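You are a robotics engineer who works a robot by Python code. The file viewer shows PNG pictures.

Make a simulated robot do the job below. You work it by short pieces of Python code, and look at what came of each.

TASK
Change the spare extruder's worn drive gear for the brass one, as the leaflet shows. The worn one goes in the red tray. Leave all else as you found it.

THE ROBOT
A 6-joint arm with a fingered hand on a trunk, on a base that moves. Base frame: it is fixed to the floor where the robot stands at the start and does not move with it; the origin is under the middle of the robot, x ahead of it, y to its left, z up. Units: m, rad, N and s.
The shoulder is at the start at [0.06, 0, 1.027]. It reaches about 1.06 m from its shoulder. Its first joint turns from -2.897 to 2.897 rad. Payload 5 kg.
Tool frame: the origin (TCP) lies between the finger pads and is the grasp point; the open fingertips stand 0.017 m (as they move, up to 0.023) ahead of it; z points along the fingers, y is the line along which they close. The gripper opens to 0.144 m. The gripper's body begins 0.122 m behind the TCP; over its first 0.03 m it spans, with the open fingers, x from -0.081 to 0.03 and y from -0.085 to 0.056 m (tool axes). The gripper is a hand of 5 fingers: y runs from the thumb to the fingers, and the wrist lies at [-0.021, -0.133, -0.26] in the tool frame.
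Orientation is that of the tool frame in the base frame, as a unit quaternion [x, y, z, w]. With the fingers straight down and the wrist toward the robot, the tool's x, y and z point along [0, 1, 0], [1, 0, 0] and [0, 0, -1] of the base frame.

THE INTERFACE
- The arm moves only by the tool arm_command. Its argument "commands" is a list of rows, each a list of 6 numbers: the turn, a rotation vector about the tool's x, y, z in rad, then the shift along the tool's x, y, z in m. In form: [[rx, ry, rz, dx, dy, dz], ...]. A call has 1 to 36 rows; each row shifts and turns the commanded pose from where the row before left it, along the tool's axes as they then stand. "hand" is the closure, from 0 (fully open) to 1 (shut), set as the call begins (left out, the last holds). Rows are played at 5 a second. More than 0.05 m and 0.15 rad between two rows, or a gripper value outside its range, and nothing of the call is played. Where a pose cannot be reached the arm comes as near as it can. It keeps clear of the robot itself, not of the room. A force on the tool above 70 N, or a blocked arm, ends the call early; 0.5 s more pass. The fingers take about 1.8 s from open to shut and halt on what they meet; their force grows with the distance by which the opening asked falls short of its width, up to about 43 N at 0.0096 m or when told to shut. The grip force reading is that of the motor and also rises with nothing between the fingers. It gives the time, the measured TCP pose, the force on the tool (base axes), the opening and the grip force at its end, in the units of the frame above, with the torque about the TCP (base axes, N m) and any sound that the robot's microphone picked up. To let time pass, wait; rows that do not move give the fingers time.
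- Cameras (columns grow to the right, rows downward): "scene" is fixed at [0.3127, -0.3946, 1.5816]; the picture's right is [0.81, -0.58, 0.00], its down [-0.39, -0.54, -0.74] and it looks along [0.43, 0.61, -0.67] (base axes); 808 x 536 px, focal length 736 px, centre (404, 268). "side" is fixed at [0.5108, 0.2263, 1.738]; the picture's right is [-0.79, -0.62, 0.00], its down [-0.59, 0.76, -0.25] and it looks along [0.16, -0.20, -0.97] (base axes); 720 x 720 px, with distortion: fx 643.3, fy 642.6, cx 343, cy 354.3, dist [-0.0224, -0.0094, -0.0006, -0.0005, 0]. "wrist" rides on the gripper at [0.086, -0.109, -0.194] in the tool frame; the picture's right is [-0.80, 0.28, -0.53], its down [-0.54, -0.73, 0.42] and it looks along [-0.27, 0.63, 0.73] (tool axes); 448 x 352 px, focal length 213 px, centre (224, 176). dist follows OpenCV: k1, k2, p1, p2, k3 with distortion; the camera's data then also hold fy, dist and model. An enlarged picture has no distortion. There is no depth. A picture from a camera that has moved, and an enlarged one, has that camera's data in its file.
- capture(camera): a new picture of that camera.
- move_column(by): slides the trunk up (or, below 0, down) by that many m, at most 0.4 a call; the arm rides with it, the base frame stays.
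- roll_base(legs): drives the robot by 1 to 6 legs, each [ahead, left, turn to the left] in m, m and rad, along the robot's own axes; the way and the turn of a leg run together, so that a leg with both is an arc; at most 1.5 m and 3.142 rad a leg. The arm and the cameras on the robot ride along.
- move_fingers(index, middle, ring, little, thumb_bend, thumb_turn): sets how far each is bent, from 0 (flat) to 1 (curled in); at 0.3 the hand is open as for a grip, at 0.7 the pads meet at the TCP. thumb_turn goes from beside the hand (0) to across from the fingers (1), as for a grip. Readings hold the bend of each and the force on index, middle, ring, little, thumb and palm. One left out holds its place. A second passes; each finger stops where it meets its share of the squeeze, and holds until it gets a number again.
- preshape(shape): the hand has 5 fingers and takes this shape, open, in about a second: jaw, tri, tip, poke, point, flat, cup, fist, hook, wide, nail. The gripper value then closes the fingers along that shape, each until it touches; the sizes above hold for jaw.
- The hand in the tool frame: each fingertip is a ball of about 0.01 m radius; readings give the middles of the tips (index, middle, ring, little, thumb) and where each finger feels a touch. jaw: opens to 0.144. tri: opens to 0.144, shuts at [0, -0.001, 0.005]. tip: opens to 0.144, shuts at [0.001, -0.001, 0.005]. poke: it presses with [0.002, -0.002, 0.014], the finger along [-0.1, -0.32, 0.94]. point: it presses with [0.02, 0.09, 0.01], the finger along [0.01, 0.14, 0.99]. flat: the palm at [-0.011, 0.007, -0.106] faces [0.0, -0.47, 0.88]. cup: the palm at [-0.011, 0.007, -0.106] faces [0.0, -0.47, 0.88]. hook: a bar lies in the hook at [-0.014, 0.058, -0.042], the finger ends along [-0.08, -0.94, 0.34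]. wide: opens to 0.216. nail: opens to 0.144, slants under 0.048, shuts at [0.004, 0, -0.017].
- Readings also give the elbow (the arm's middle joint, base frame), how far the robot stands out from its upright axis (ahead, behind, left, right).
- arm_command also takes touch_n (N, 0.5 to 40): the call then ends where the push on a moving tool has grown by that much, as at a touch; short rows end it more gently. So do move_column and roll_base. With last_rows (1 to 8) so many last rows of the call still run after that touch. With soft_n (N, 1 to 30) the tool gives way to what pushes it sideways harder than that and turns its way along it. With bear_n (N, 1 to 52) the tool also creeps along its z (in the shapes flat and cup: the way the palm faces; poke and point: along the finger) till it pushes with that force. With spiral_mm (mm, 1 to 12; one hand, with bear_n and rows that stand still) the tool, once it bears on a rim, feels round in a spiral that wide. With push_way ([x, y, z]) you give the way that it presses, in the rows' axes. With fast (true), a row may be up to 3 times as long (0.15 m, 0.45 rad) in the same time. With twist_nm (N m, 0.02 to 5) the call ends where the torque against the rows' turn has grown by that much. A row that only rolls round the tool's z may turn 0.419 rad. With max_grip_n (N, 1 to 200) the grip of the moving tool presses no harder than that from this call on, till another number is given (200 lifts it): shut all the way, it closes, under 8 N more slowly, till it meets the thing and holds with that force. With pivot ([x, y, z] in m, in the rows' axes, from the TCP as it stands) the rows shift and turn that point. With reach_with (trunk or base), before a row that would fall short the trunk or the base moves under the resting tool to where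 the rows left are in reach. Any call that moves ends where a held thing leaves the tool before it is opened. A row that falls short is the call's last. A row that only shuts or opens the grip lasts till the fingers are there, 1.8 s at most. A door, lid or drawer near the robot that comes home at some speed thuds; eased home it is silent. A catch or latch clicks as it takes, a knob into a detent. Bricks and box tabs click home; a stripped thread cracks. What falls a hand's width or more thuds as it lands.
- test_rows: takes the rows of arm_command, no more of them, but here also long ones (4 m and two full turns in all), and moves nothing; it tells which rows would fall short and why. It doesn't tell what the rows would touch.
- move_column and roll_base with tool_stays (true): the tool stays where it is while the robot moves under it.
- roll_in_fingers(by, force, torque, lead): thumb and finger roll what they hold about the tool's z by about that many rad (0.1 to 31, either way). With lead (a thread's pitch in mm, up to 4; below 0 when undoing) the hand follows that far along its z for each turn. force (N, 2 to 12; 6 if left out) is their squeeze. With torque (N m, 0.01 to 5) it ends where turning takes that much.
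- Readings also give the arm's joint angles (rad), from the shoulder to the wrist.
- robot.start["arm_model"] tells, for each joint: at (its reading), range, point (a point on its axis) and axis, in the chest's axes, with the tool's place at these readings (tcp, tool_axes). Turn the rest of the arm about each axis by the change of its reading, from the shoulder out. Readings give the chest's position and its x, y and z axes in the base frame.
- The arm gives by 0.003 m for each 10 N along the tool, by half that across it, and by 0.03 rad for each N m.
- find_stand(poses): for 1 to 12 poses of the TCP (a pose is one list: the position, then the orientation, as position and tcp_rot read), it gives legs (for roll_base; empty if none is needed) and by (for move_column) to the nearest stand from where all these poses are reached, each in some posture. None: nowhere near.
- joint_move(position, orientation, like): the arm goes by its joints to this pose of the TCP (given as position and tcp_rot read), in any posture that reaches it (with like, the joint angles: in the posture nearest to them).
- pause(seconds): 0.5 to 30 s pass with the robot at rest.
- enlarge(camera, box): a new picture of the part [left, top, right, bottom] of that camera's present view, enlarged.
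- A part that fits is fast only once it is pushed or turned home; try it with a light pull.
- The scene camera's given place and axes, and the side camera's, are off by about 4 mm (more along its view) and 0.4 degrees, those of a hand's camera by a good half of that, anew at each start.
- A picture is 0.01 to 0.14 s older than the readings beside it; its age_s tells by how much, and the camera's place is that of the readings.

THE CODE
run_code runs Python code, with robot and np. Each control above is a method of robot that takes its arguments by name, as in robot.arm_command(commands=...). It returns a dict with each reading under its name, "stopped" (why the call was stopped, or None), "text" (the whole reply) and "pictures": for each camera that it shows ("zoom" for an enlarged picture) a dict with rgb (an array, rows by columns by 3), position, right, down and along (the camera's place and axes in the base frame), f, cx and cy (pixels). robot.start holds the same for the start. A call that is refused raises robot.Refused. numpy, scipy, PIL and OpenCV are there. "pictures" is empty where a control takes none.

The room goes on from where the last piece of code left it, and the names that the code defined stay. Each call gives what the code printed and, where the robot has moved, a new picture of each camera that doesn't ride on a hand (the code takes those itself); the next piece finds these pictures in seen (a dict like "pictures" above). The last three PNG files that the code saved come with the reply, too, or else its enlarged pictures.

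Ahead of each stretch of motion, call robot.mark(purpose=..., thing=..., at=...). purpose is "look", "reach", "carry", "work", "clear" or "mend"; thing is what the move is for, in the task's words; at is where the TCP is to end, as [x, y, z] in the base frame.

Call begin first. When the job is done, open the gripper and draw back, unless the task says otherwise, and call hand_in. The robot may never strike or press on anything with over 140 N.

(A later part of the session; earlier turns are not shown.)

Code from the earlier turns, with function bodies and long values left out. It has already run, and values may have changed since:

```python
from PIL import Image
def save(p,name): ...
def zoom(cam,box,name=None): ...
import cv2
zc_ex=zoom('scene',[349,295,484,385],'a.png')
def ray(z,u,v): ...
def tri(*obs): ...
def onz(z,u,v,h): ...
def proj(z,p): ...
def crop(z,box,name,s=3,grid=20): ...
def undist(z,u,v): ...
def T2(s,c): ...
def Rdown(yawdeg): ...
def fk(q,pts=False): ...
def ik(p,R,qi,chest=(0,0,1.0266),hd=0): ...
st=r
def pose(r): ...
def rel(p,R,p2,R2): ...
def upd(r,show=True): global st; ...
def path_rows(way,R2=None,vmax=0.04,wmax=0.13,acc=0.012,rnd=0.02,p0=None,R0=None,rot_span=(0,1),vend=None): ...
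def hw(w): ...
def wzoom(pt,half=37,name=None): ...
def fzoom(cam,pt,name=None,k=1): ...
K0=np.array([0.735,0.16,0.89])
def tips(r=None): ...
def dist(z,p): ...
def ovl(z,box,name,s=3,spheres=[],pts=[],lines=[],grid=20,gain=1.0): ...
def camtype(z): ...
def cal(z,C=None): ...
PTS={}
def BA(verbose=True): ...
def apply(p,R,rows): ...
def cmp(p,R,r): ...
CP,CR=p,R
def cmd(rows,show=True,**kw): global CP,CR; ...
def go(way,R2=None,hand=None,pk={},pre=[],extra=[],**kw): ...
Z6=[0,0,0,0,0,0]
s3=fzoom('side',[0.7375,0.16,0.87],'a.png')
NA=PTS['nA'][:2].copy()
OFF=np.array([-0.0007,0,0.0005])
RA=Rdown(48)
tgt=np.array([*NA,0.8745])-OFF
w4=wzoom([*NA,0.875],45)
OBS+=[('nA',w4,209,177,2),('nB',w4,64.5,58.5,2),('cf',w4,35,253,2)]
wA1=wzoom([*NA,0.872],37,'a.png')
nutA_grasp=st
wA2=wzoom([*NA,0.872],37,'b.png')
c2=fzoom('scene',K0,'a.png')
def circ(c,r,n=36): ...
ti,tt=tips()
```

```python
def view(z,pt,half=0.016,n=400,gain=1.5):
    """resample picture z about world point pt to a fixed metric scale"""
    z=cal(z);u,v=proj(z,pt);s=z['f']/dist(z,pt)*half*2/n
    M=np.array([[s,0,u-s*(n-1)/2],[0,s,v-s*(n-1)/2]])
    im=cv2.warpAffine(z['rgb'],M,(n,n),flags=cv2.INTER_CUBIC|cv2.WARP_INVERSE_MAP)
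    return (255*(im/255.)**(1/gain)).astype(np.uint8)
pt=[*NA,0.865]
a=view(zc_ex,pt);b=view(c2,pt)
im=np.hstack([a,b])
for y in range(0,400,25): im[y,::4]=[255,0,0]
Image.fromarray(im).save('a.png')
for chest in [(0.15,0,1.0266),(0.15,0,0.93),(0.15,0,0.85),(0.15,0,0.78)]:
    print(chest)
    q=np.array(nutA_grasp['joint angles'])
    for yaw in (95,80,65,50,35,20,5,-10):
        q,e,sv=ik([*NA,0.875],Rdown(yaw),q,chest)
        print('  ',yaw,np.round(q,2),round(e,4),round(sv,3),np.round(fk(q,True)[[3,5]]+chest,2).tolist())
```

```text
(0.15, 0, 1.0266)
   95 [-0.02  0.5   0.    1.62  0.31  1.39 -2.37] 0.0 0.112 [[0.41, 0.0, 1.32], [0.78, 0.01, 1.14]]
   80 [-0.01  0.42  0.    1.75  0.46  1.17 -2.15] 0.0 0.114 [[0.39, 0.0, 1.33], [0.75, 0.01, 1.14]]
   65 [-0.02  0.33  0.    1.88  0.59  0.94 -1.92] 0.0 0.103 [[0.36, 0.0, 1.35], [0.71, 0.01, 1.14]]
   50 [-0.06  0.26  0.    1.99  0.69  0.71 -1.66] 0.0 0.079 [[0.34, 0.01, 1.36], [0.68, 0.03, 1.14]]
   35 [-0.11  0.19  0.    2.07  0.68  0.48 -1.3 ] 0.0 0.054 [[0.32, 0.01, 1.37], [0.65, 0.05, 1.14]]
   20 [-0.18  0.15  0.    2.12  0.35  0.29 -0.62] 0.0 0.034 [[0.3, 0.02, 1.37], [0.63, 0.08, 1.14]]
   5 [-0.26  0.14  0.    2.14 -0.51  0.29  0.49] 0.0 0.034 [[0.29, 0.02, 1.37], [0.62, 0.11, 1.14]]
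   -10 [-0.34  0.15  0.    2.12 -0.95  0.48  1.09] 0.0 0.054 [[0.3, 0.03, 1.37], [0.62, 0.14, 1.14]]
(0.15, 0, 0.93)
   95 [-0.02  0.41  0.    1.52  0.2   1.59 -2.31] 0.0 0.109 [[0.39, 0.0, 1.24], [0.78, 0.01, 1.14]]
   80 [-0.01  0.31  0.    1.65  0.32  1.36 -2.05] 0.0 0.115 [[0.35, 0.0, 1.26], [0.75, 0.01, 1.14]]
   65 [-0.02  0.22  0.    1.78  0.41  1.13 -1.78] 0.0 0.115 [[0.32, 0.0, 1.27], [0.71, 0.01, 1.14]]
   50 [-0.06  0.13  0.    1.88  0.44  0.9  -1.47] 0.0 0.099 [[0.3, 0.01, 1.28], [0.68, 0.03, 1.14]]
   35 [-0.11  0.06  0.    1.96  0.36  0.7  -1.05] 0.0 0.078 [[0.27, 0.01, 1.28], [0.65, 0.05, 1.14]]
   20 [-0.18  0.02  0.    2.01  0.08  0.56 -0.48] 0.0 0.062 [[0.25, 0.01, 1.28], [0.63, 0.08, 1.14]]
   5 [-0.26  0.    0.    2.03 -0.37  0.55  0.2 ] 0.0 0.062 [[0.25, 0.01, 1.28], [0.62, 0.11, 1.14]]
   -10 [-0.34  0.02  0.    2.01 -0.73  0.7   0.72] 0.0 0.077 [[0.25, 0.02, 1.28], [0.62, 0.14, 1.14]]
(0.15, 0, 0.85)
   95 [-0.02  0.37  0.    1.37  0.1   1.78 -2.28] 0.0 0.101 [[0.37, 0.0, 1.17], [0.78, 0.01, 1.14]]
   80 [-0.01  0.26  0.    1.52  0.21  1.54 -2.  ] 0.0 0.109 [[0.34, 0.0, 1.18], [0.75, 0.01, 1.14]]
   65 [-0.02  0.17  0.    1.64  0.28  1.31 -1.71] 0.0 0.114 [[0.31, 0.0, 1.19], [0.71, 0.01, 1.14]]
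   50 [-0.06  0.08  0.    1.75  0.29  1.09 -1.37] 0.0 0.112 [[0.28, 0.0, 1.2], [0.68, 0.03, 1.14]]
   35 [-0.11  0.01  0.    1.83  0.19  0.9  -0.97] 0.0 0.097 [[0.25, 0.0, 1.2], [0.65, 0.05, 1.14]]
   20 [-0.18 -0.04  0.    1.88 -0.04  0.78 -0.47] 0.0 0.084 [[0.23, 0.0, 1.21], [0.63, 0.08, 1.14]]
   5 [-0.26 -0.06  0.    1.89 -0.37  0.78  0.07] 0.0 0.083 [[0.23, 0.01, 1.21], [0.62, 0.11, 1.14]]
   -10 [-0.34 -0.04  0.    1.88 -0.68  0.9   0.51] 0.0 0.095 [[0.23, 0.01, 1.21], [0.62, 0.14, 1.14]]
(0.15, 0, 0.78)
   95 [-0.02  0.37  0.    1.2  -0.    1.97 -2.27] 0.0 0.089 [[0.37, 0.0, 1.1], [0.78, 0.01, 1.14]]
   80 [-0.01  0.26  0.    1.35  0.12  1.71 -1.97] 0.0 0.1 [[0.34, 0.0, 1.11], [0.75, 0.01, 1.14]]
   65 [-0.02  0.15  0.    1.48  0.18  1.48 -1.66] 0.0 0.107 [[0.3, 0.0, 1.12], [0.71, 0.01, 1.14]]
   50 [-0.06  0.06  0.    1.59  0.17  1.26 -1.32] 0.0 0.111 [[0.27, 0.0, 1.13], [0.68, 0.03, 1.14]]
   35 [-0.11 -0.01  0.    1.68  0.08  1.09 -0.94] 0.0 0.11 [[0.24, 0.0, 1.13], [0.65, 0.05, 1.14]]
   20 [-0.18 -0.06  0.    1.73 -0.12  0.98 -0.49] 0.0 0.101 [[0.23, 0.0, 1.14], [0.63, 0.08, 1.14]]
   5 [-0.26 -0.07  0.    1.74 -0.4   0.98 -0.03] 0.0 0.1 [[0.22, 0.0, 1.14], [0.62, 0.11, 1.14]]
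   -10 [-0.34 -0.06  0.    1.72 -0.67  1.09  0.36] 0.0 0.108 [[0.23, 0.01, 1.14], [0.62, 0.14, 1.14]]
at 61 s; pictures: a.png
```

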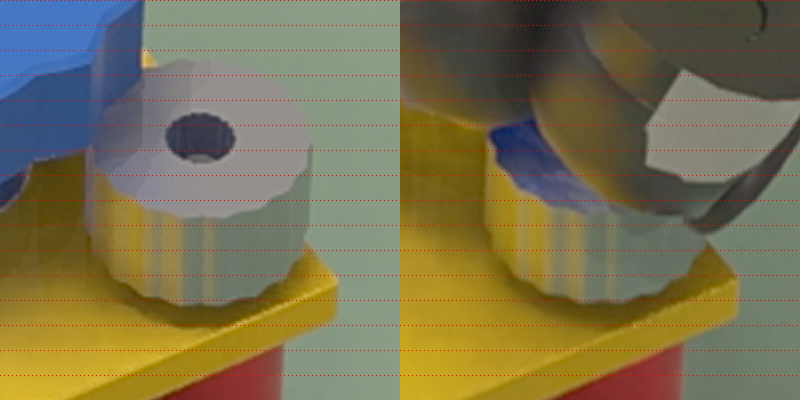

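```python
import datetime
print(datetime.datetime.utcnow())
CP,CR=pose(st)
robot.mark(purpose='mend',thing='far thumb nut: get the pinch round it again',at=[*NA,0.8745])
go([[*NA,0.895]],Rdown(80),pk=dict(acc=0.005,rot_span=(0.2,1)))
r=upd(robot.move_column(by=-0.15,tool_stays=True));cmp(CP,CR,r)
print(st['joint angles'],st['chest position'])
c3=fzoom('scene',K0,'a.png');s3b=fzoom('side',K0,'b.png')
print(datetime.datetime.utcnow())
```

```text
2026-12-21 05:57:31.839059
t=63.0 p=[0.7503 0.1428 0.8932] yaw=79.8 z_ax=[ 0.0016 -0.0042 -1.    ] F=[-1.0, -0.3, 0.4] T=[0.0, -0.04, 0.0] w=0.0 ff=18.2 fs=[0.0, 0.0, 0.0, 0.0, 0.0, 0.0] stop=None
   index [0.0035 0.004  0.0057] thumb [-0.0001 -0.0102  0.0043]
   > joints allow a turn about the tool's z of: [0.873, -0.873]
  meas-cmd [-0.001   0.0003 -0.0018] [-0.0042 -0.0016 -0.0037]
t=65.8 p=[0.7511 0.142  0.895 ] yaw=79.8 z_ax=[ 0.006  -0.0005 -1.    ] F=[0.3, -0.7, 0.0] T=[0.0, -0.01, -0.01] w=0.0 ff=17.8 fs=[0.1, 0.0, 0.1, 0.0, 0.0, 0.0] stop=None
   index [0.0035 0.004  0.0057] thumb [-0.0001 -0.0102  0.0043]
  meas-cmd [-0.0002 -0.0005  0.    ] [-0.0005 -0.006  -0.0037]
[-0.016, 0.258, 0.0, 1.539, 0.223, 1.513, -2.002] [0.1502, 0.0005, 0.8774]
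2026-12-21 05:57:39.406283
at 66 s; pictures: scene, side, a.png, b.png
```

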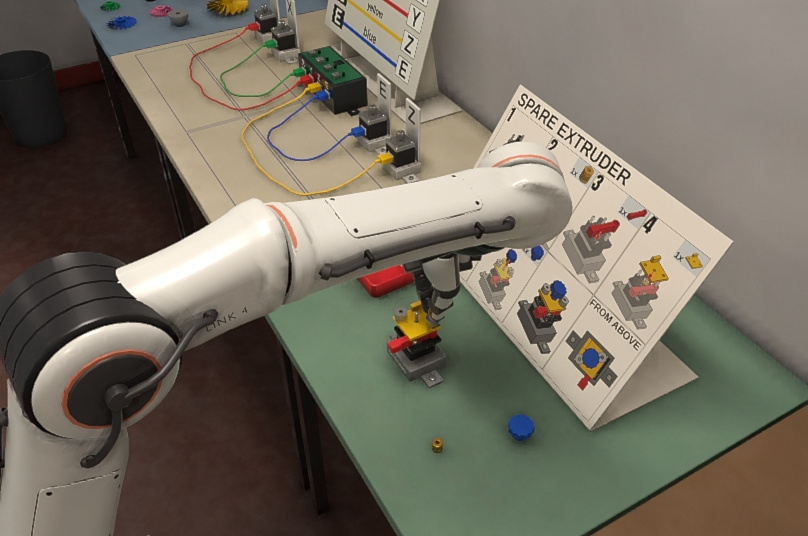

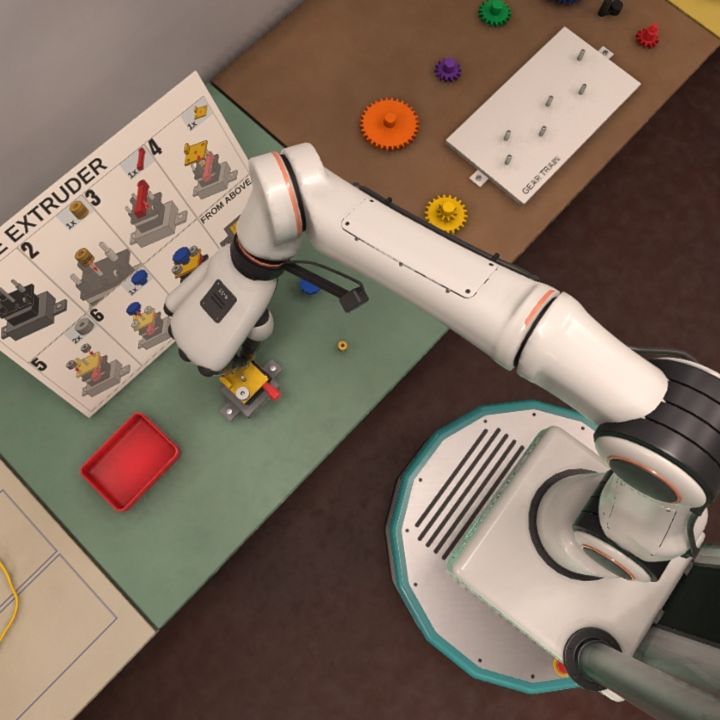

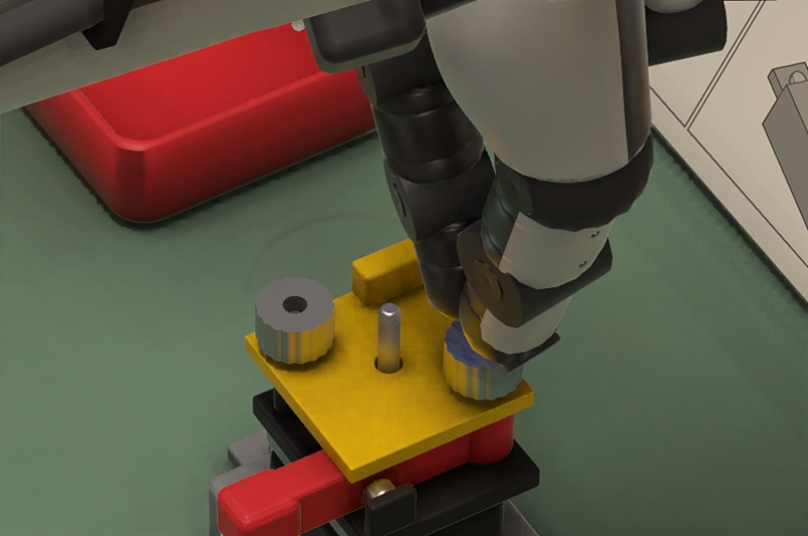

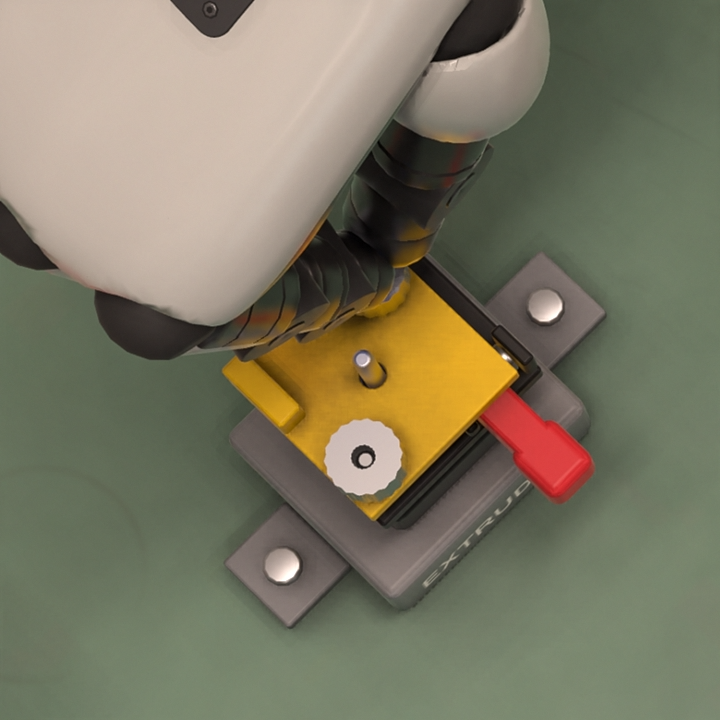

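```python
tgt=np.array([NA[0]+0.0006,NA[1],0.8745])
rows=path_rows([[tgt[0],tgt[1],0.886]],Rdown(-4),p0=CP,R0=CR,acc=0.001,vmax=0.001,wmax=0.14)
print(len(rows),robot.test_rows(commands=rows)['text'])
cmd(rows,hand=hw(0.026))
go([tgt],pk=dict(acc=0.003,vmax=0.004),touch_n=3)
cmd([Z6],hand=1.0,max_grip_n=9)
w5=wzoom([*NA,0.872],37,'a.png');s2=fzoom('side',K0,'b.png');c2=fzoom('scene',K0,'c.png')
```

```text
11 every row is in reach
fingertips at the last pose, as now bent (base frame): [[0.757, 0.145, 0.879], [0.747, 0.131, 0.968], [0.743, 0.107, 0.978], [0.74, 0.091, 0.985], [0.742, 0.143, 0.881]]
t=68.4 p=[0.7505 0.1421 0.8863] yaw=-4.3 z_ax=[ 0.0015  0.0014 -1.    ] F=[-1.0, 0.6, 0.2] T=[0.04, 0.0, -0.01] w=0.0262 ff=0.0 fs=[0.0, 0.1, 0.1, 0.0, 0.0, 0.0] stop=None
   index [0.0003 0.0223 0.0064] thumb [ 0.0004 -0.0235  0.0042]
   > joints allow a turn about the tool's z of: [2.094, -2.269]
  meas-cmd [-0.0014 -0.0004  0.0003] [ 0.0014 -0.0015 -0.0052]
t=69.9 p=[0.7503 0.1415 0.8758] yaw=-4.1 z_ax=[ 0.  0. -1.] F=[0.1, 0.2, 0.3] T=[0.03, 0.02, 0.05] w=0.0263 ff=0.1 fs=[0.1, 0.0, 0.1, 0.0, 0.2, 0.1] stop=stopped in row 4: the force on the tool changed by as much as was asked; the commanded pose now lies on the row's line, as far along as the tool got
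   index [0.0003 0.0223 0.0064] thumb [ 0.0004 -0.0235  0.0042]
   > joints allow a turn about the tool's z of: [2.094, -2.269]
   > stopped in row 4: the force on the tool changed by as much as was asked; the commanded pose now lies on the row's line, as far along as the tool got
  meas-cmd [-0.0016 -0.001   0.    ] [-0.      0.     -0.0023]
t=71.4 p=[0.7521 0.1424 0.8762] yaw=-4.1 z_ax=[ 0.0014 -0.0015 -1.    ] F=[1.7, -0.6, 1.3] T=[0.0, -0.01, -0.02] w=0.0133 ff=8.6 fs=[8.9, 0.0, 0.0, 0.0, 7.5, 0.0] stop=None
   index [0.0007 0.0147 0.006 ] thumb [ 0.0002 -0.0165  0.004 ]
   > mean force: [0.82, -0.09, 0.56]
   > touch: [[0.001, 0.0078, 0.0054], -, -, -, [0.0013, -0.0084, 0.0054]]
   > joints allow a turn about the tool's z of: [2.094, -2.269]
  meas-cmd [ 0.0002 -0.0001  0.0004] [-0.0015 -0.0014 -0.0023]
at 71 s; pictures: scene, side, a.png, b.png, c.png
```

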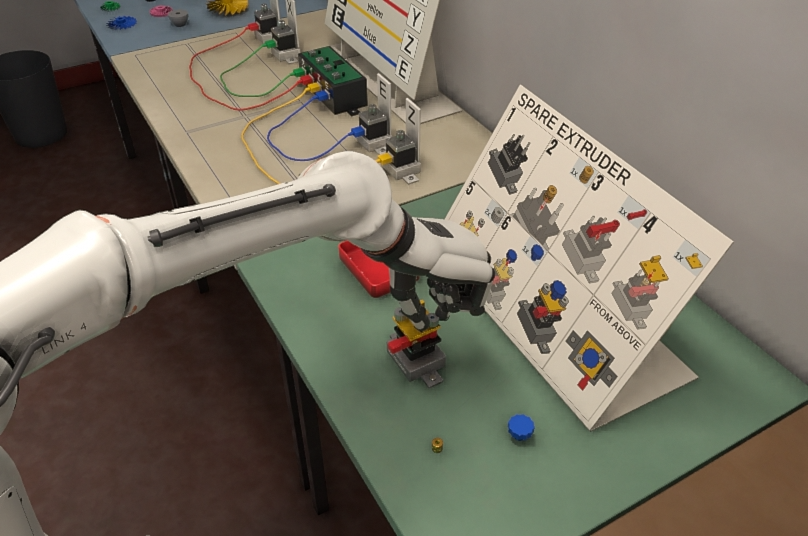

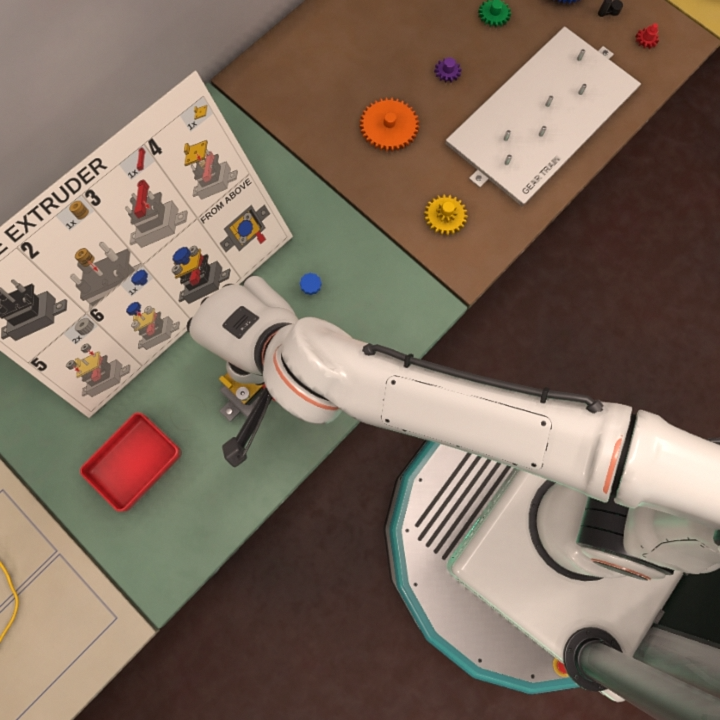

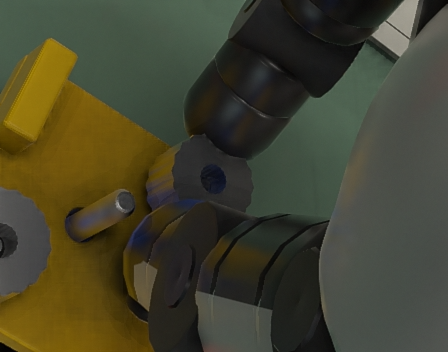

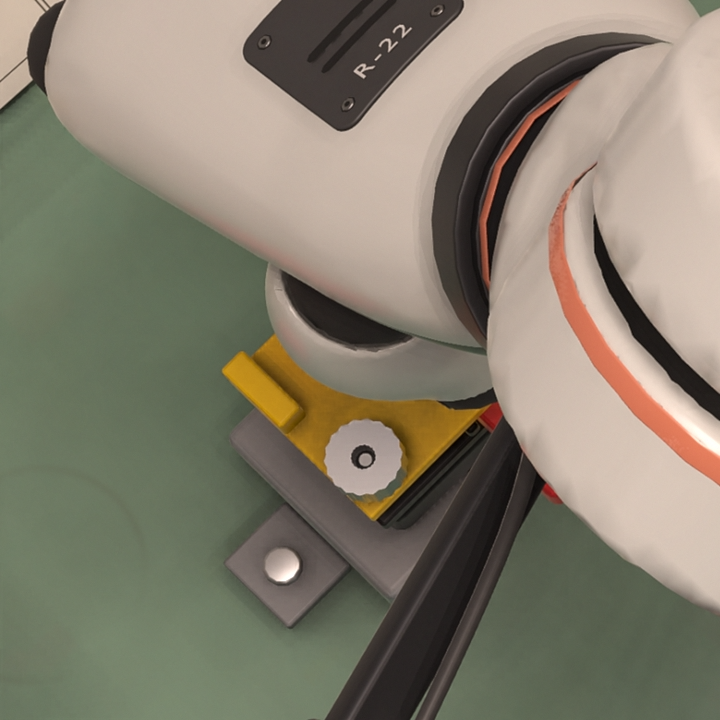

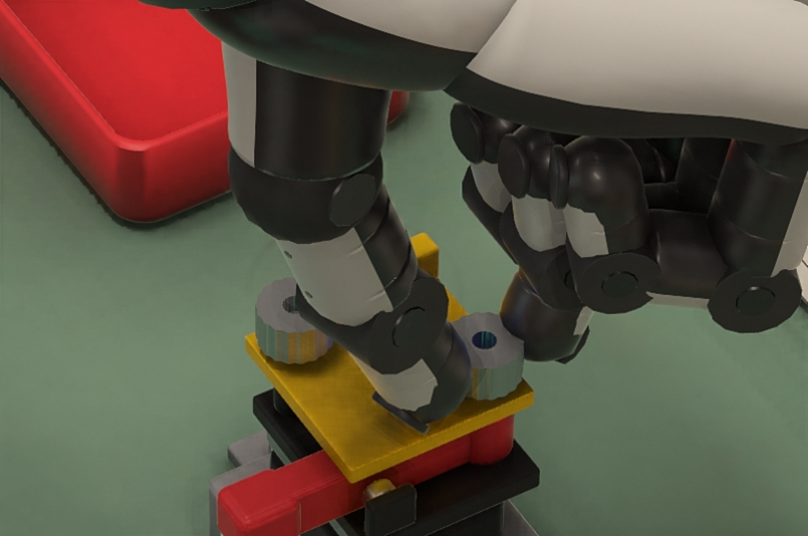

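```python
def turn_rows(deg,step=0.15,dz=0):
    a=np.radians(abs(deg))
    for n in range(2,37):
        k=np.arange(n);v=np.minimum(np.minimum(0.08*(k+1),0.08*(n-k)),step)
        if v.sum()>=a: break
    v=v/v.sum()
    return [[0,0,-np.radians(deg)*x,0,0,-dz*x] for x in v]
def yawof(R): return np.degrees(np.arctan2(R[1,1],R[0,1]))
robot.mark(purpose='work',thing='unscrew the far thumb nut',at=[*NA,0.879])
cA=[c2]
cmd(turn_rows(90))
w5=wzoom([*NA,0.872],37,'a.png')
cmd([Z6]+turn_rows(-90),hand=hw(0.024))
cA.append(fzoom('scene',K0))
def strip(zs,pt,name,half=0.016,n=400):
    im=np.hstack([view(z,pt,half,n) for z in zs])
    for y in range(0,n,25): im[y,::4]=[255,0,0]
    Image.fromarray(im).save(name)
strip([zc_ex]+cA,[*NA,0.867],'b.png')
```

```text
t=74.3 p=[0.7555 0.1428 0.8755] yaw=85.8 z_ax=[ 0.0142  0.0055 -0.9999] F=[12.2, 0.7, 2.6] T=[-0.04, -0.05, -0.02] w=0.0086 ff=9.1 fs=[8.6, 0.0, 0.0, 0.0, 9.5, 0.0] stop=None
   index [0.0007 0.0147 0.006 ] thumb [-0.0053 -0.0135  0.0024]
   > touch: [[0.0033, 0.0084, 0.006], -, -, -, [-0.0022, -0.0065, 0.0065]]
   > joints allow a turn about the tool's z of: [3.665, -0.698]
  meas-cmd [ 0.0036  0.0003 -0.0003] [ 0.0055 -0.0142 -0.0042]
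t=79.1 p=[0.7519 0.1426 0.8754] yaw=-4.0 z_ax=[ 0.0028 -0.0001 -1.    ] F=[0.3, 0.0, 1.2] T=[-0.02, 0.07, -0.03] w=0.0231 ff=0.0 fs=[0.0, 0.0, 0.1, 0.0, 0.9, 0.1] stop=None
   index [0.0005 0.0229 0.0062] thumb [ 0.0002 -0.0229  0.0034]
   > touch: [-, -, -, -, [0.0045, -0.0262, 0.0177]]
   > joints allow a turn about the tool's z of: [2.094, -2.269]
  meas-cmd [-0.      0.0001 -0.0004] [-0.0001 -0.0028  0.0005]
at 79 s; pictures: scene, side, a.png, b.png
```

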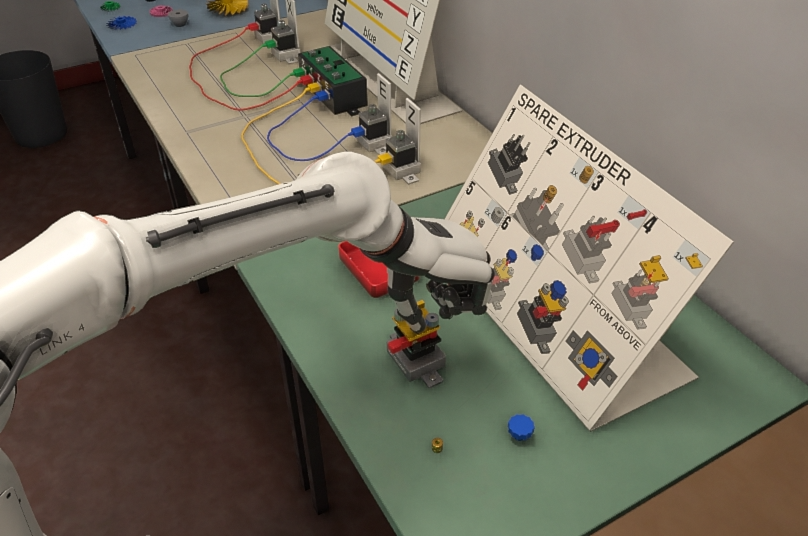

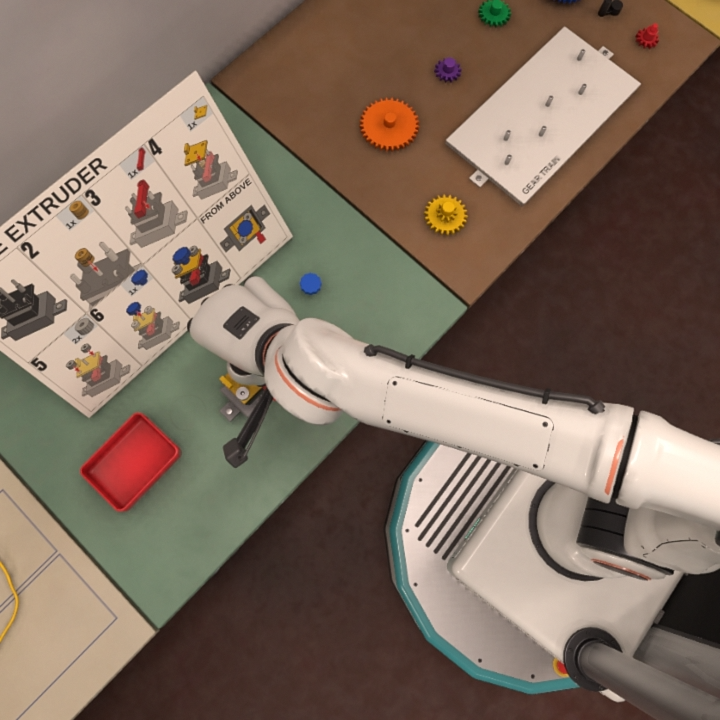

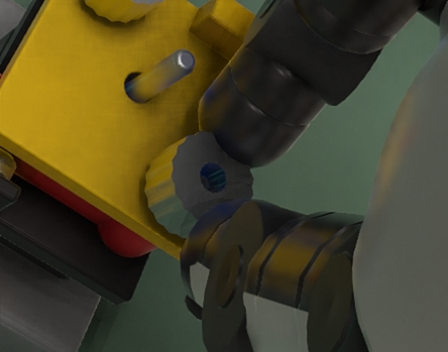

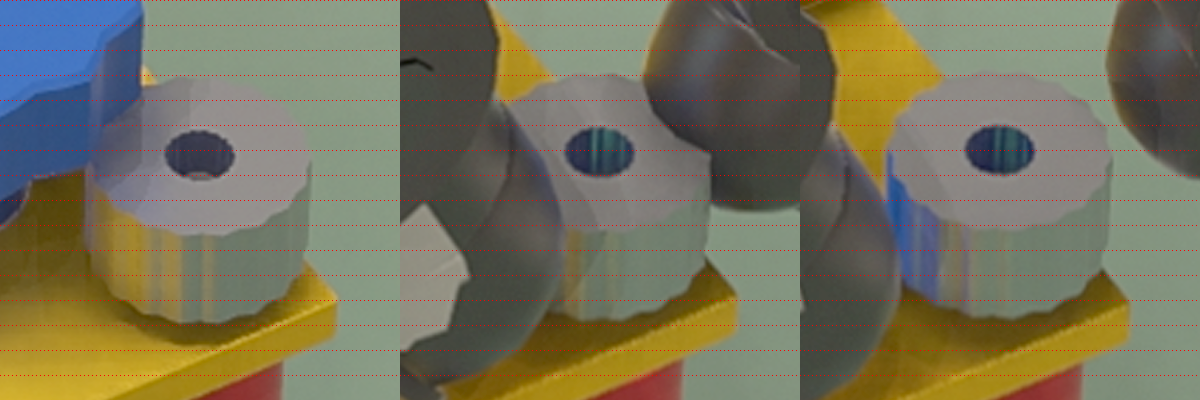

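```python
def u2(deg): return np.array([np.cos(np.radians(deg)),np.sin(np.radians(deg))])
def hula_pts(N,yaw,sgn,bi,bt,ri=0.0135,rt=0.0150,phim=38):
    """one cycle of TCP xy: index strokes the rim, then the thumb; sgn=+1 anticlockwise"""
    ph=np.array([-1,-0.68,-0.24,0.24,0.68,1])*phim*sgn;dr=np.array([0.0038,0.0006,0,0,0.0006,0.0038])
    a=[N+(ri+d)*u2(yaw+f)-bi*u2(yaw) for f,d in zip(ph,dr)]
    b=[N+(rt+d)*u2(yaw+180+f)+bt*u2(yaw) for f,d in zip(ph,dr)]
    return a+b
def pts_rows(pts,R=None):
    rows=[];p=CP;Rr=CR
    for q in pts:
        R2=Rr if R is None else R
        rows.append(rel(p,Rr,np.array(q),R2));p=np.array(q);Rr=R2
    return rows
NAc=NA+[0.0006,0.0]
go([[*NAc,0.8768]],Rdown(39),pk=dict(acc=0.0003,vmax=0.0003,wmax=0.14))
cmd([Z6],hand=hw(0.018))
ft=np.array(st['fingertips']);print(ft[0],ft[4])
```

```text
t=80.8 p=[0.7516 0.1415 0.8768] yaw=39.3 z_ax=[ 0.0028 -0.0035 -1.    ] F=[-0.1, -0.8, 0.2] T=[-0.01, 0.05, 0.0] w=0.0243 ff=0.1 fs=[0.0, 0.0, 0.1, 0.0, 0.1, 0.0] stop=None
   index [0.0005 0.0229 0.0062] thumb [-0.0001 -0.0238  0.0041]
   > joints allow a turn about the tool's z of: [2.967, -1.571]
  meas-cmd [-0.0003 -0.001   0.    ] [-0.0035 -0.0027  0.0057]
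t=81.9 p=[0.7519 0.1429 0.8754] yaw=39.1 z_ax=[-0.0009  0.0027 -1.    ] F=[1.1, -0.5, -0.2] T=[0.01, 0.01, -0.01] w=0.0196 ff=8.0 fs=[5.7, 0.1, 0.0, 0.0, 5.0, 0.0] stop=None
   index [0.0009 0.0171 0.0046] thumb [ 0.0002 -0.0176  0.0035]
   > mean force: [0.33, 0.03, -0.22]
   > touch: [[0.0015, 0.0093, 0.0046], -, -, -, [0.0001, -0.0089, 0.0052]]
   > joints allow a turn about the tool's z of: [2.967, -1.571]
  meas-cmd [-0.      0.0004 -0.0014] [0.0027 0.0009 0.0013]
[0.0009 0.0171 0.0046] [ 0.0002 -0.0176  0.0035]
at 82 s; pictures: scene, side
```

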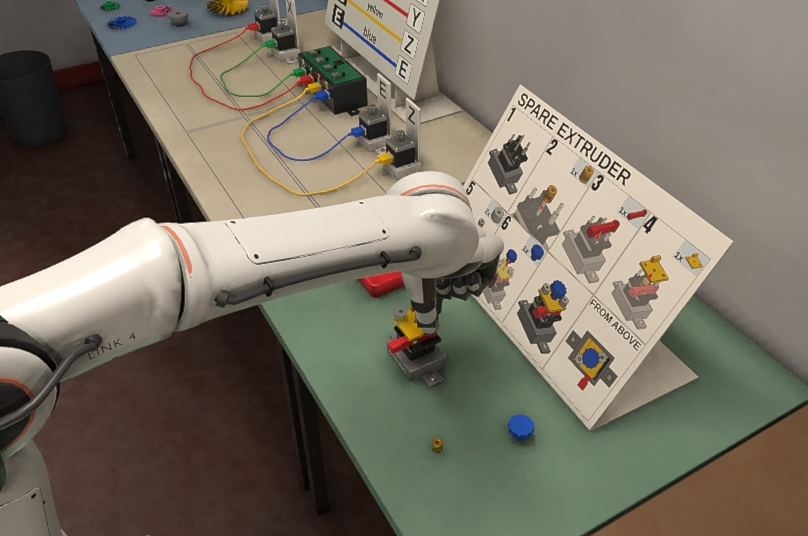

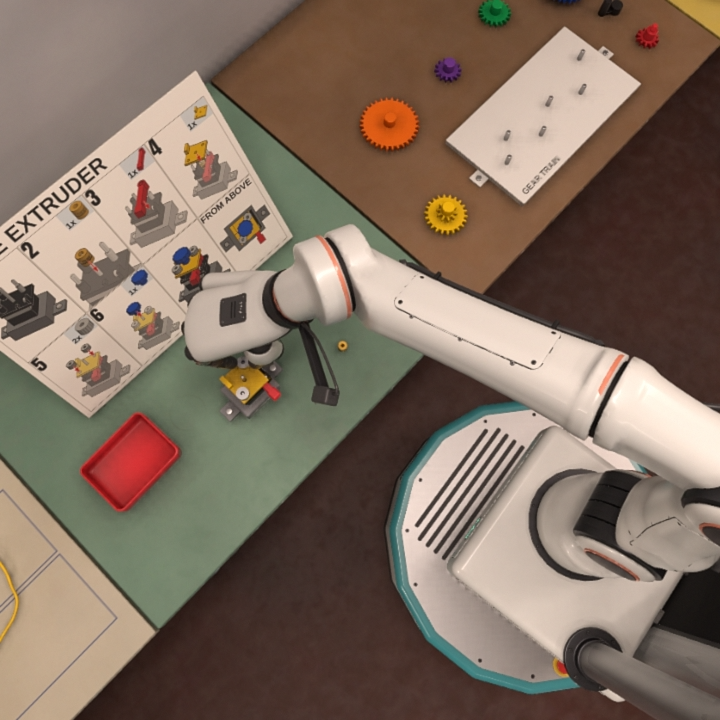

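```python
def hula(N,yaw,sgn,z0,z1,ncyc=3,b=0.022,ri=0.016,rt=0.0162,phim=38,hand=None,show=True,**kw):
    pts=[]
    for c in range(ncyc): pts+=hula_pts(N,yaw,sgn,b,b,ri,rt,phim)
    zs=np.linspace(z0,z1,len(pts))
    P3=[[*p,z] for p,z in zip(pts,zs)]
    if hand is not None: kw['hand']=hand
    return cmd(pts_rows(P3,Rdown(yaw)),show=show,**kw)
sA=[s3]
cmd([Z6],hand=hw(0.022))
hula(NAc,39,+1,0.8768,0.877)
sA.append(fzoom('side',K0));cA.append(fzoom('scene',K0));w6=wzoom([*NA,0.872],37,'a.png')
strip([zc_ex,cA[-2],cA[-1]],[*NA,0.867],'b.png');strip(sA,[*NA,0.870],'c.png')
```

```text
t=82.6 p=[0.7518 0.143  0.8757] yaw=39.1 z_ax=[-0.0009  0.0027 -1.    ] F=[0.1, 0.8, -0.7] T=[0.01, -0.01, 0.02] w=0.0202 ff=0.0 fs=[0.5, 0.1, 0.1, 0.1, 0.4, 0.1] stop=None
   index [0.0013 0.0178 0.005 ] thumb [ 0.0007 -0.0185  0.0033]
   > mean force: [0.21, 0.45, -0.27]
   > touch: [[0.0023, 0.0089, 0.0056], -, -, -, [-0.0015, -0.0092, 0.0052]]
   > joints allow a turn about the tool's z of: [2.967, -1.571]
  meas-cmd [-0.0001  0.0005 -0.0011] [0.0027 0.0009 0.0013]
t=90.2 p=[0.7641 0.1367 0.877 ] yaw=39.1 z_ax=[-0.0009  0.0027 -1.    ] F=[0.0, -0.1, 0.3] T=[0.02, -0.01, -0.02] w=0.0251 ff=0.1 fs=[0.1, 0.0, 0.1, 0.0, 0.1, 0.0] stop=None
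   index [0.0006 0.0212 0.0051] thumb [-0.0014 -0.0223  0.0049]
   > joints allow a turn about the tool's z of: [2.793, -1.571]
  meas-cmd [-0.0004 -0.0001  0.    ] [0.0027 0.0009 0.0013]
at 90 s; pictures: scene, side, a.png, b.png, c.png
```

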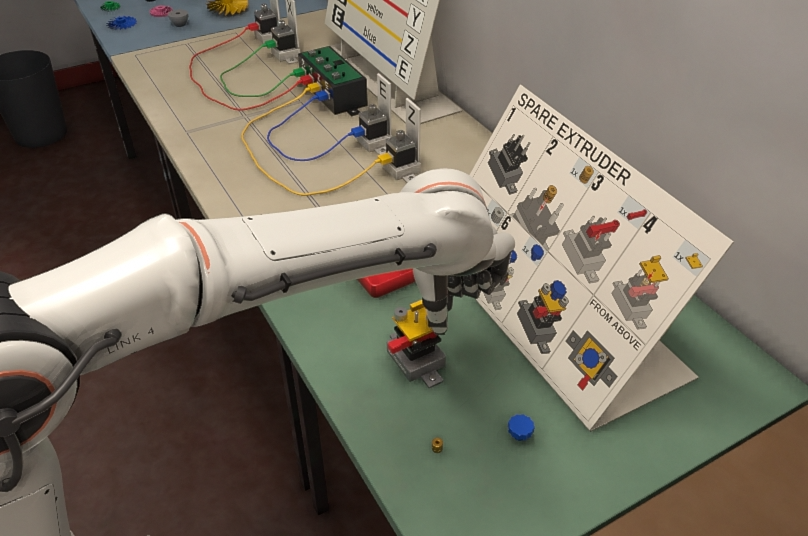

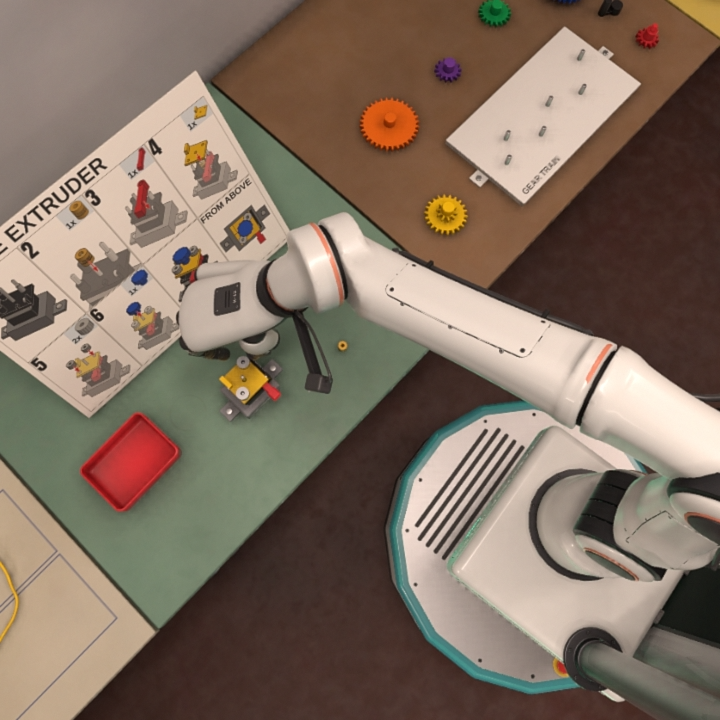

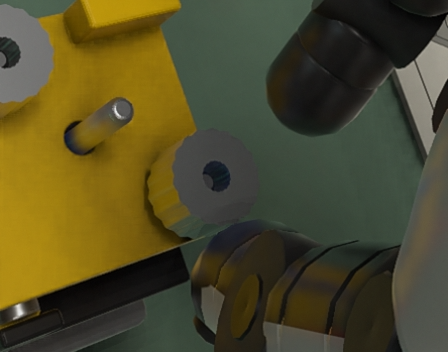

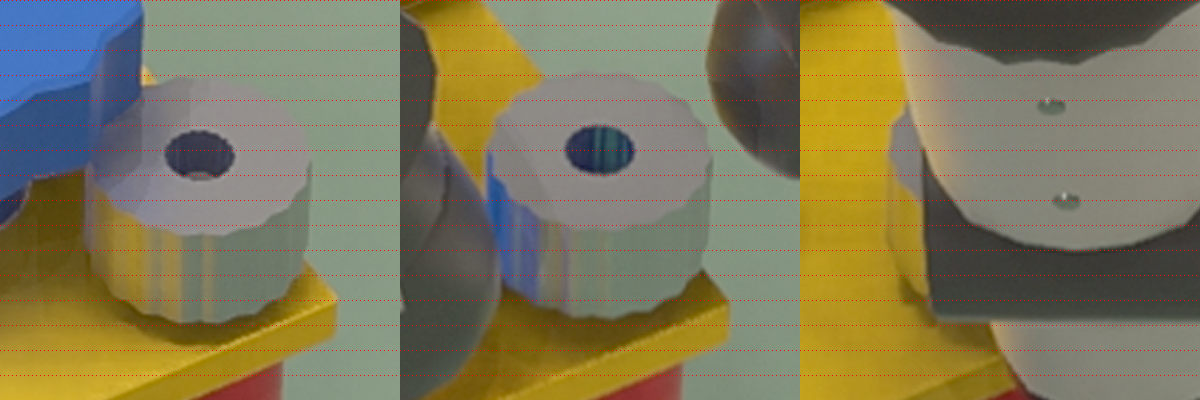

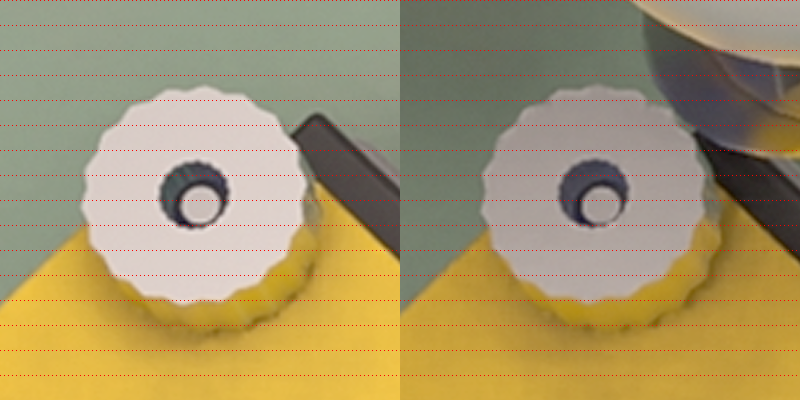

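```python
def topview(z,c,half=0.013,n=400,gain=1.4,yaw=0):
    """rectify picture onto the horizontal plane through c; up = world +x (turned by yaw), left = +y"""
    z=cal(z);g=(np.arange(n)-(n-1)/2)*2*half/n
    X,Y=np.meshgrid(g,g);a=np.radians(yaw)
    ex=np.array([np.cos(a),np.sin(a),0]);ey=np.array([-np.sin(a),np.cos(a),0])
    Pw=np.array(c)[None,None]-Y[...,None]*ex-X[...,None]*ey-z['position']
    w=Pw@z['along'];u=z['cx']+z['f']*(Pw@z['right'])/w;v=z['cy']+z['f']*(Pw@z['down'])/w
    im=cv2.remap(z['rgb'],u.astype(np.float32),v.astype(np.float32),cv2.INTER_CUBIC)
    return (255*(im/255.)**(1/gain)).astype(np.uint8)
pts=hula_pts(NAc,39,+1,0.022,0.022,0.0145,0.0147)
def tf(): 
    p,R=pose(st);print('   F tool',R.T@np.array(st.get('mean force',st['contact_force'])))
cmd(pts_rows([[*p,0.8768] for p in pts[:4]])+[Z6]*3);tf()
sA.append(fzoom('side',K0))
cmd(pts_rows([[*p,0.8768] for p in pts[4:10]])+[Z6]*3);tf()
sA.append(fzoom('side',K0))
c=[*NA,0.8727]
Image.fromarray(np.hstack([topview(cA[1],c),topview(sA[1],c),topview(sA[2],c),topview(sA[3],c)])).save('a.png')
```

```text
t=92.1 p=[0.7449 0.1383 0.8769] yaw=38.8 z_ax=[ 0.0036 -0.0017 -1.    ] F=[5.5, 1.8, -0.1] T=[0.05, -0.06, -0.02] w=0.0205 ff=0.1 fs=[5.8, 0.0, 0.0, 0.0, 0.1, 0.1] stop=None
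   index [-0.0002  0.0226  0.0069] thumb [-0.0002 -0.0225  0.0042]
   > mean force: [4.62, 1.22, 0.24]
   > touch: [[0.0003, 0.0158, 0.0069], -, -, -, -]
   > joints allow a turn about the tool's z of: [2.967, -1.571]
  meas-cmd [ 0.0004 -0.0011  0.0001] [-0.0017 -0.0036 -0.0032]
   F tool [-1.9463  4.3648 -0.2254]
t=94.4 p=[0.7577 0.1447 0.8746] yaw=38.9 z_ax=[ 0.  0. -1.] F=[-3.1, -1.3, 0.5] T=[-0.01, 0.01, -0.03] w=0.0227 ff=0.1 fs=[0.0, 0.1, 0.0, 0.1, 3.4, 0.1] stop=None
   index [0.0014 0.02   0.0054] thumb [-0.0002 -0.0225  0.0042]
   > mean force: [-2.85, -0.96, -0.11]
   > touch: [-, -, -, -, [0.0003, -0.0148, 0.0042]]
   > joints allow a turn about the tool's z of: [2.793, -1.571]
  meas-cmd [-0.0015 -0.0007 -0.0022] [ 0.     -0.     -0.0014]
   F tool [ 1.0436 -2.8205  0.11  ]
at 95 s; pictures: scene, side, a.png
```

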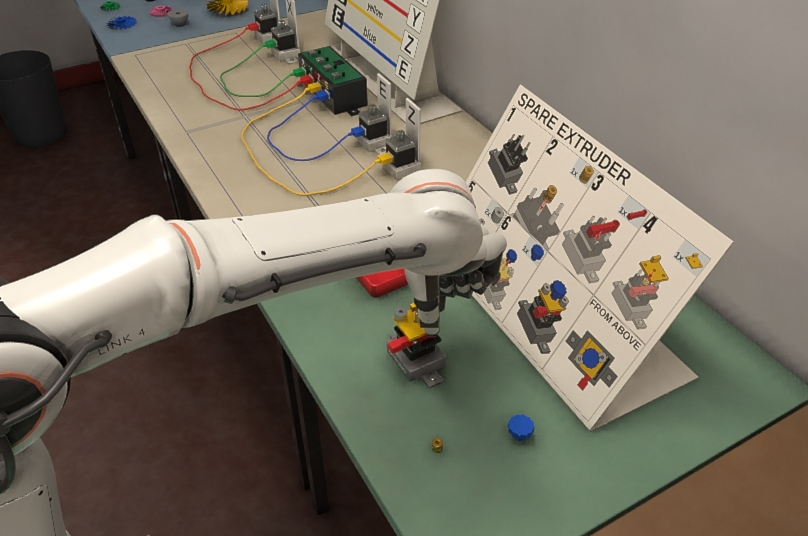

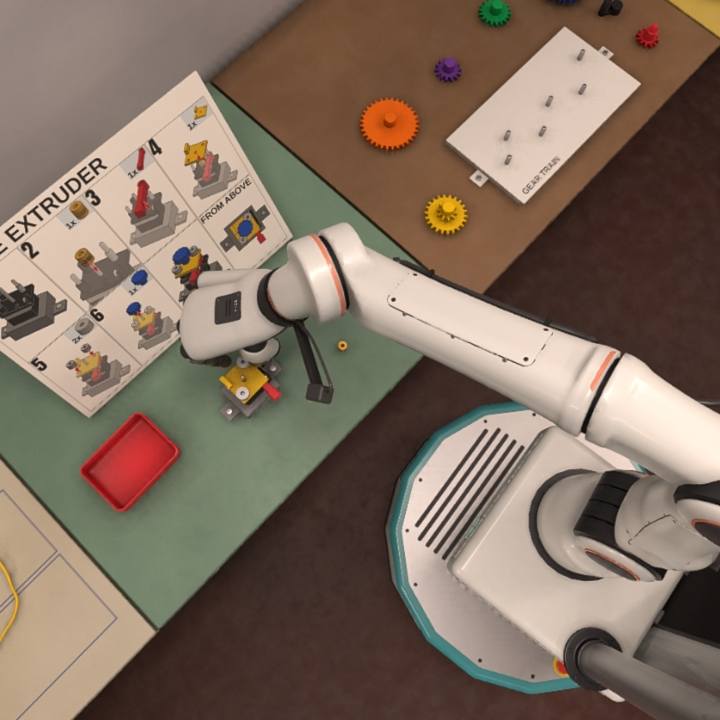

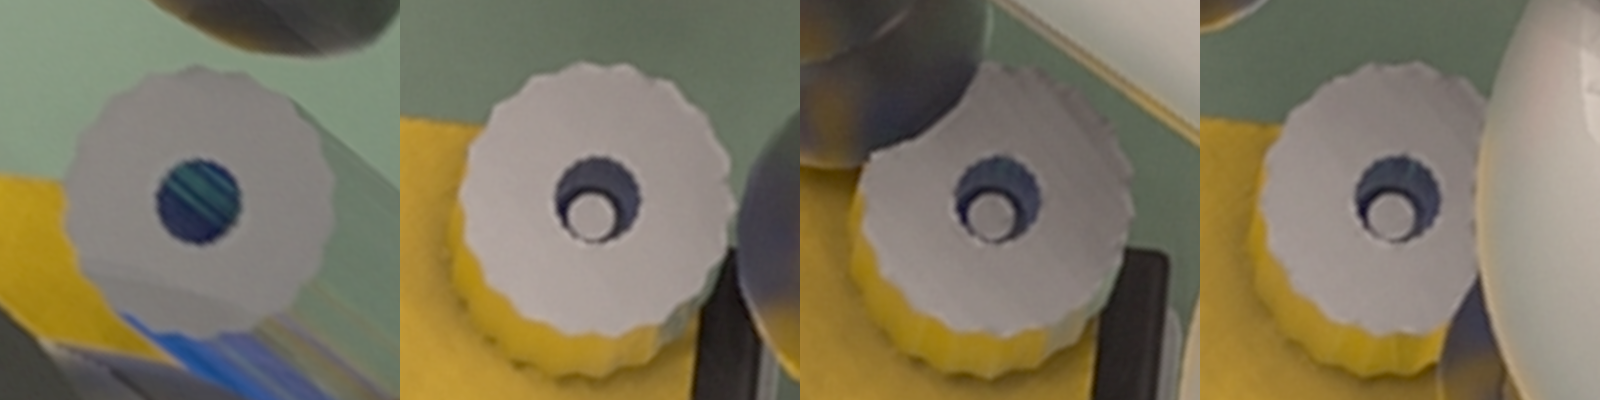

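```python
def hula_pts(N,yaw,sgn,bi,bt,ri=0.0135,rt=0.0150,phim=38,rend=0.0195):
    ph=np.array([-1,-0.7,-0.25,0.25,0.7,1])*phim*sgn;wt=np.array([1,0.12,0,0,0.12,1])
    a=[N+(ri+d*(rend-ri))*u2(yaw+f)-bi*u2(yaw) for f,d in zip(ph,wt)]
    b=[N+(rt+d*(rend-rt))*u2(yaw+180+f)+bt*u2(yaw) for f,d in zip(ph,wt)]
    return a+b
def nt(N,which):
    t=tips()[which];n=t[:2]-N;d=np.linalg.norm(n);n/=d;F=np.array(st.get('mean force',st['contact_force']))
    print('   rho',round(d,4),'ang',round(np.degrees(np.arctan2(n[1],n[0])),1),'Fn',round(F[:2]@n,2),'Ft',round(F[:2]@[-n[1],n[0]],2),'Fz',F[2])
pts2=hula_pts(NAc,39,+1,0.022,0.022,0.011,0.010,phim=42)
cmd(pts_rows([[*p,0.8772] for p in pts[10:]+pts2[:5]])+[Z6]*3);nt(NA,0)
sA.append(fzoom('side',K0))
cmd(pts_rows([[*p,0.8772] for p in pts2[5:11]])+[Z6]*3);nt(NA,1)
sA.append(fzoom('side',K0))
Image.fromarray(np.hstack([topview(z,c) for z in sA[-4:]])).save('a.png')
```

```text
t=97.1 p=[0.7414 0.1411 0.8756] yaw=39.1 z_ax=[ 0.0045  0.0001 -1.    ] F=[7.0, 6.0, -0.7] T=[0.0, -0.01, 0.07] w=0.0205 ff=0.1 fs=[8.6, 0.1, 0.0, 0.0, 0.0, 0.0] stop=None
   index [0.0003 0.0244 0.0066] thumb [-0.0003 -0.0223  0.005 ]
   > mean force: [6.34, 4.23, -0.52]
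   > touch: [[-0.0034, 0.0169, 0.006], -, -, -, -]
   > joints allow a turn about the tool's z of: [2.967, -1.571]
  meas-cmd [ 0.0021  0.0013 -0.0016] [ 0.0001 -0.0045  0.0013]
   rho 0.0168 ang 58.1 Fn 6.94 Ft -3.15 Fz -0.52
t=99.4 p=[0.7643 0.1438 0.8749] yaw=39.1 z_ax=[-0.0009 -0.0018 -1.    ] F=[-4.1, -5.7, 0.4] T=[-0.01, 0.05, 0.1] w=0.0236 ff=0.1 fs=[0.1, 0.0, 0.0, 0.0, 6.3, 0.1] stop=None
   index [0.001  0.0204 0.005 ] thumb [-0.0022 -0.0243  0.0045]
   > mean force: [-3.43, -4.31, -0.7]
   > touch: [-, -, -, -, [0.0031, -0.0156, 0.0038]]
   > joints allow a turn about the tool's z of: [2.793, -1.571]
  meas-cmd [-0.0006 -0.0022 -0.0023] [-0.0018  0.0009  0.0013]
   rho 0.0163 ang -106.0 Fn 5.09 Ft -2.11 Fz -0.7
at 99 s; pictures: scene, side, a.png
```

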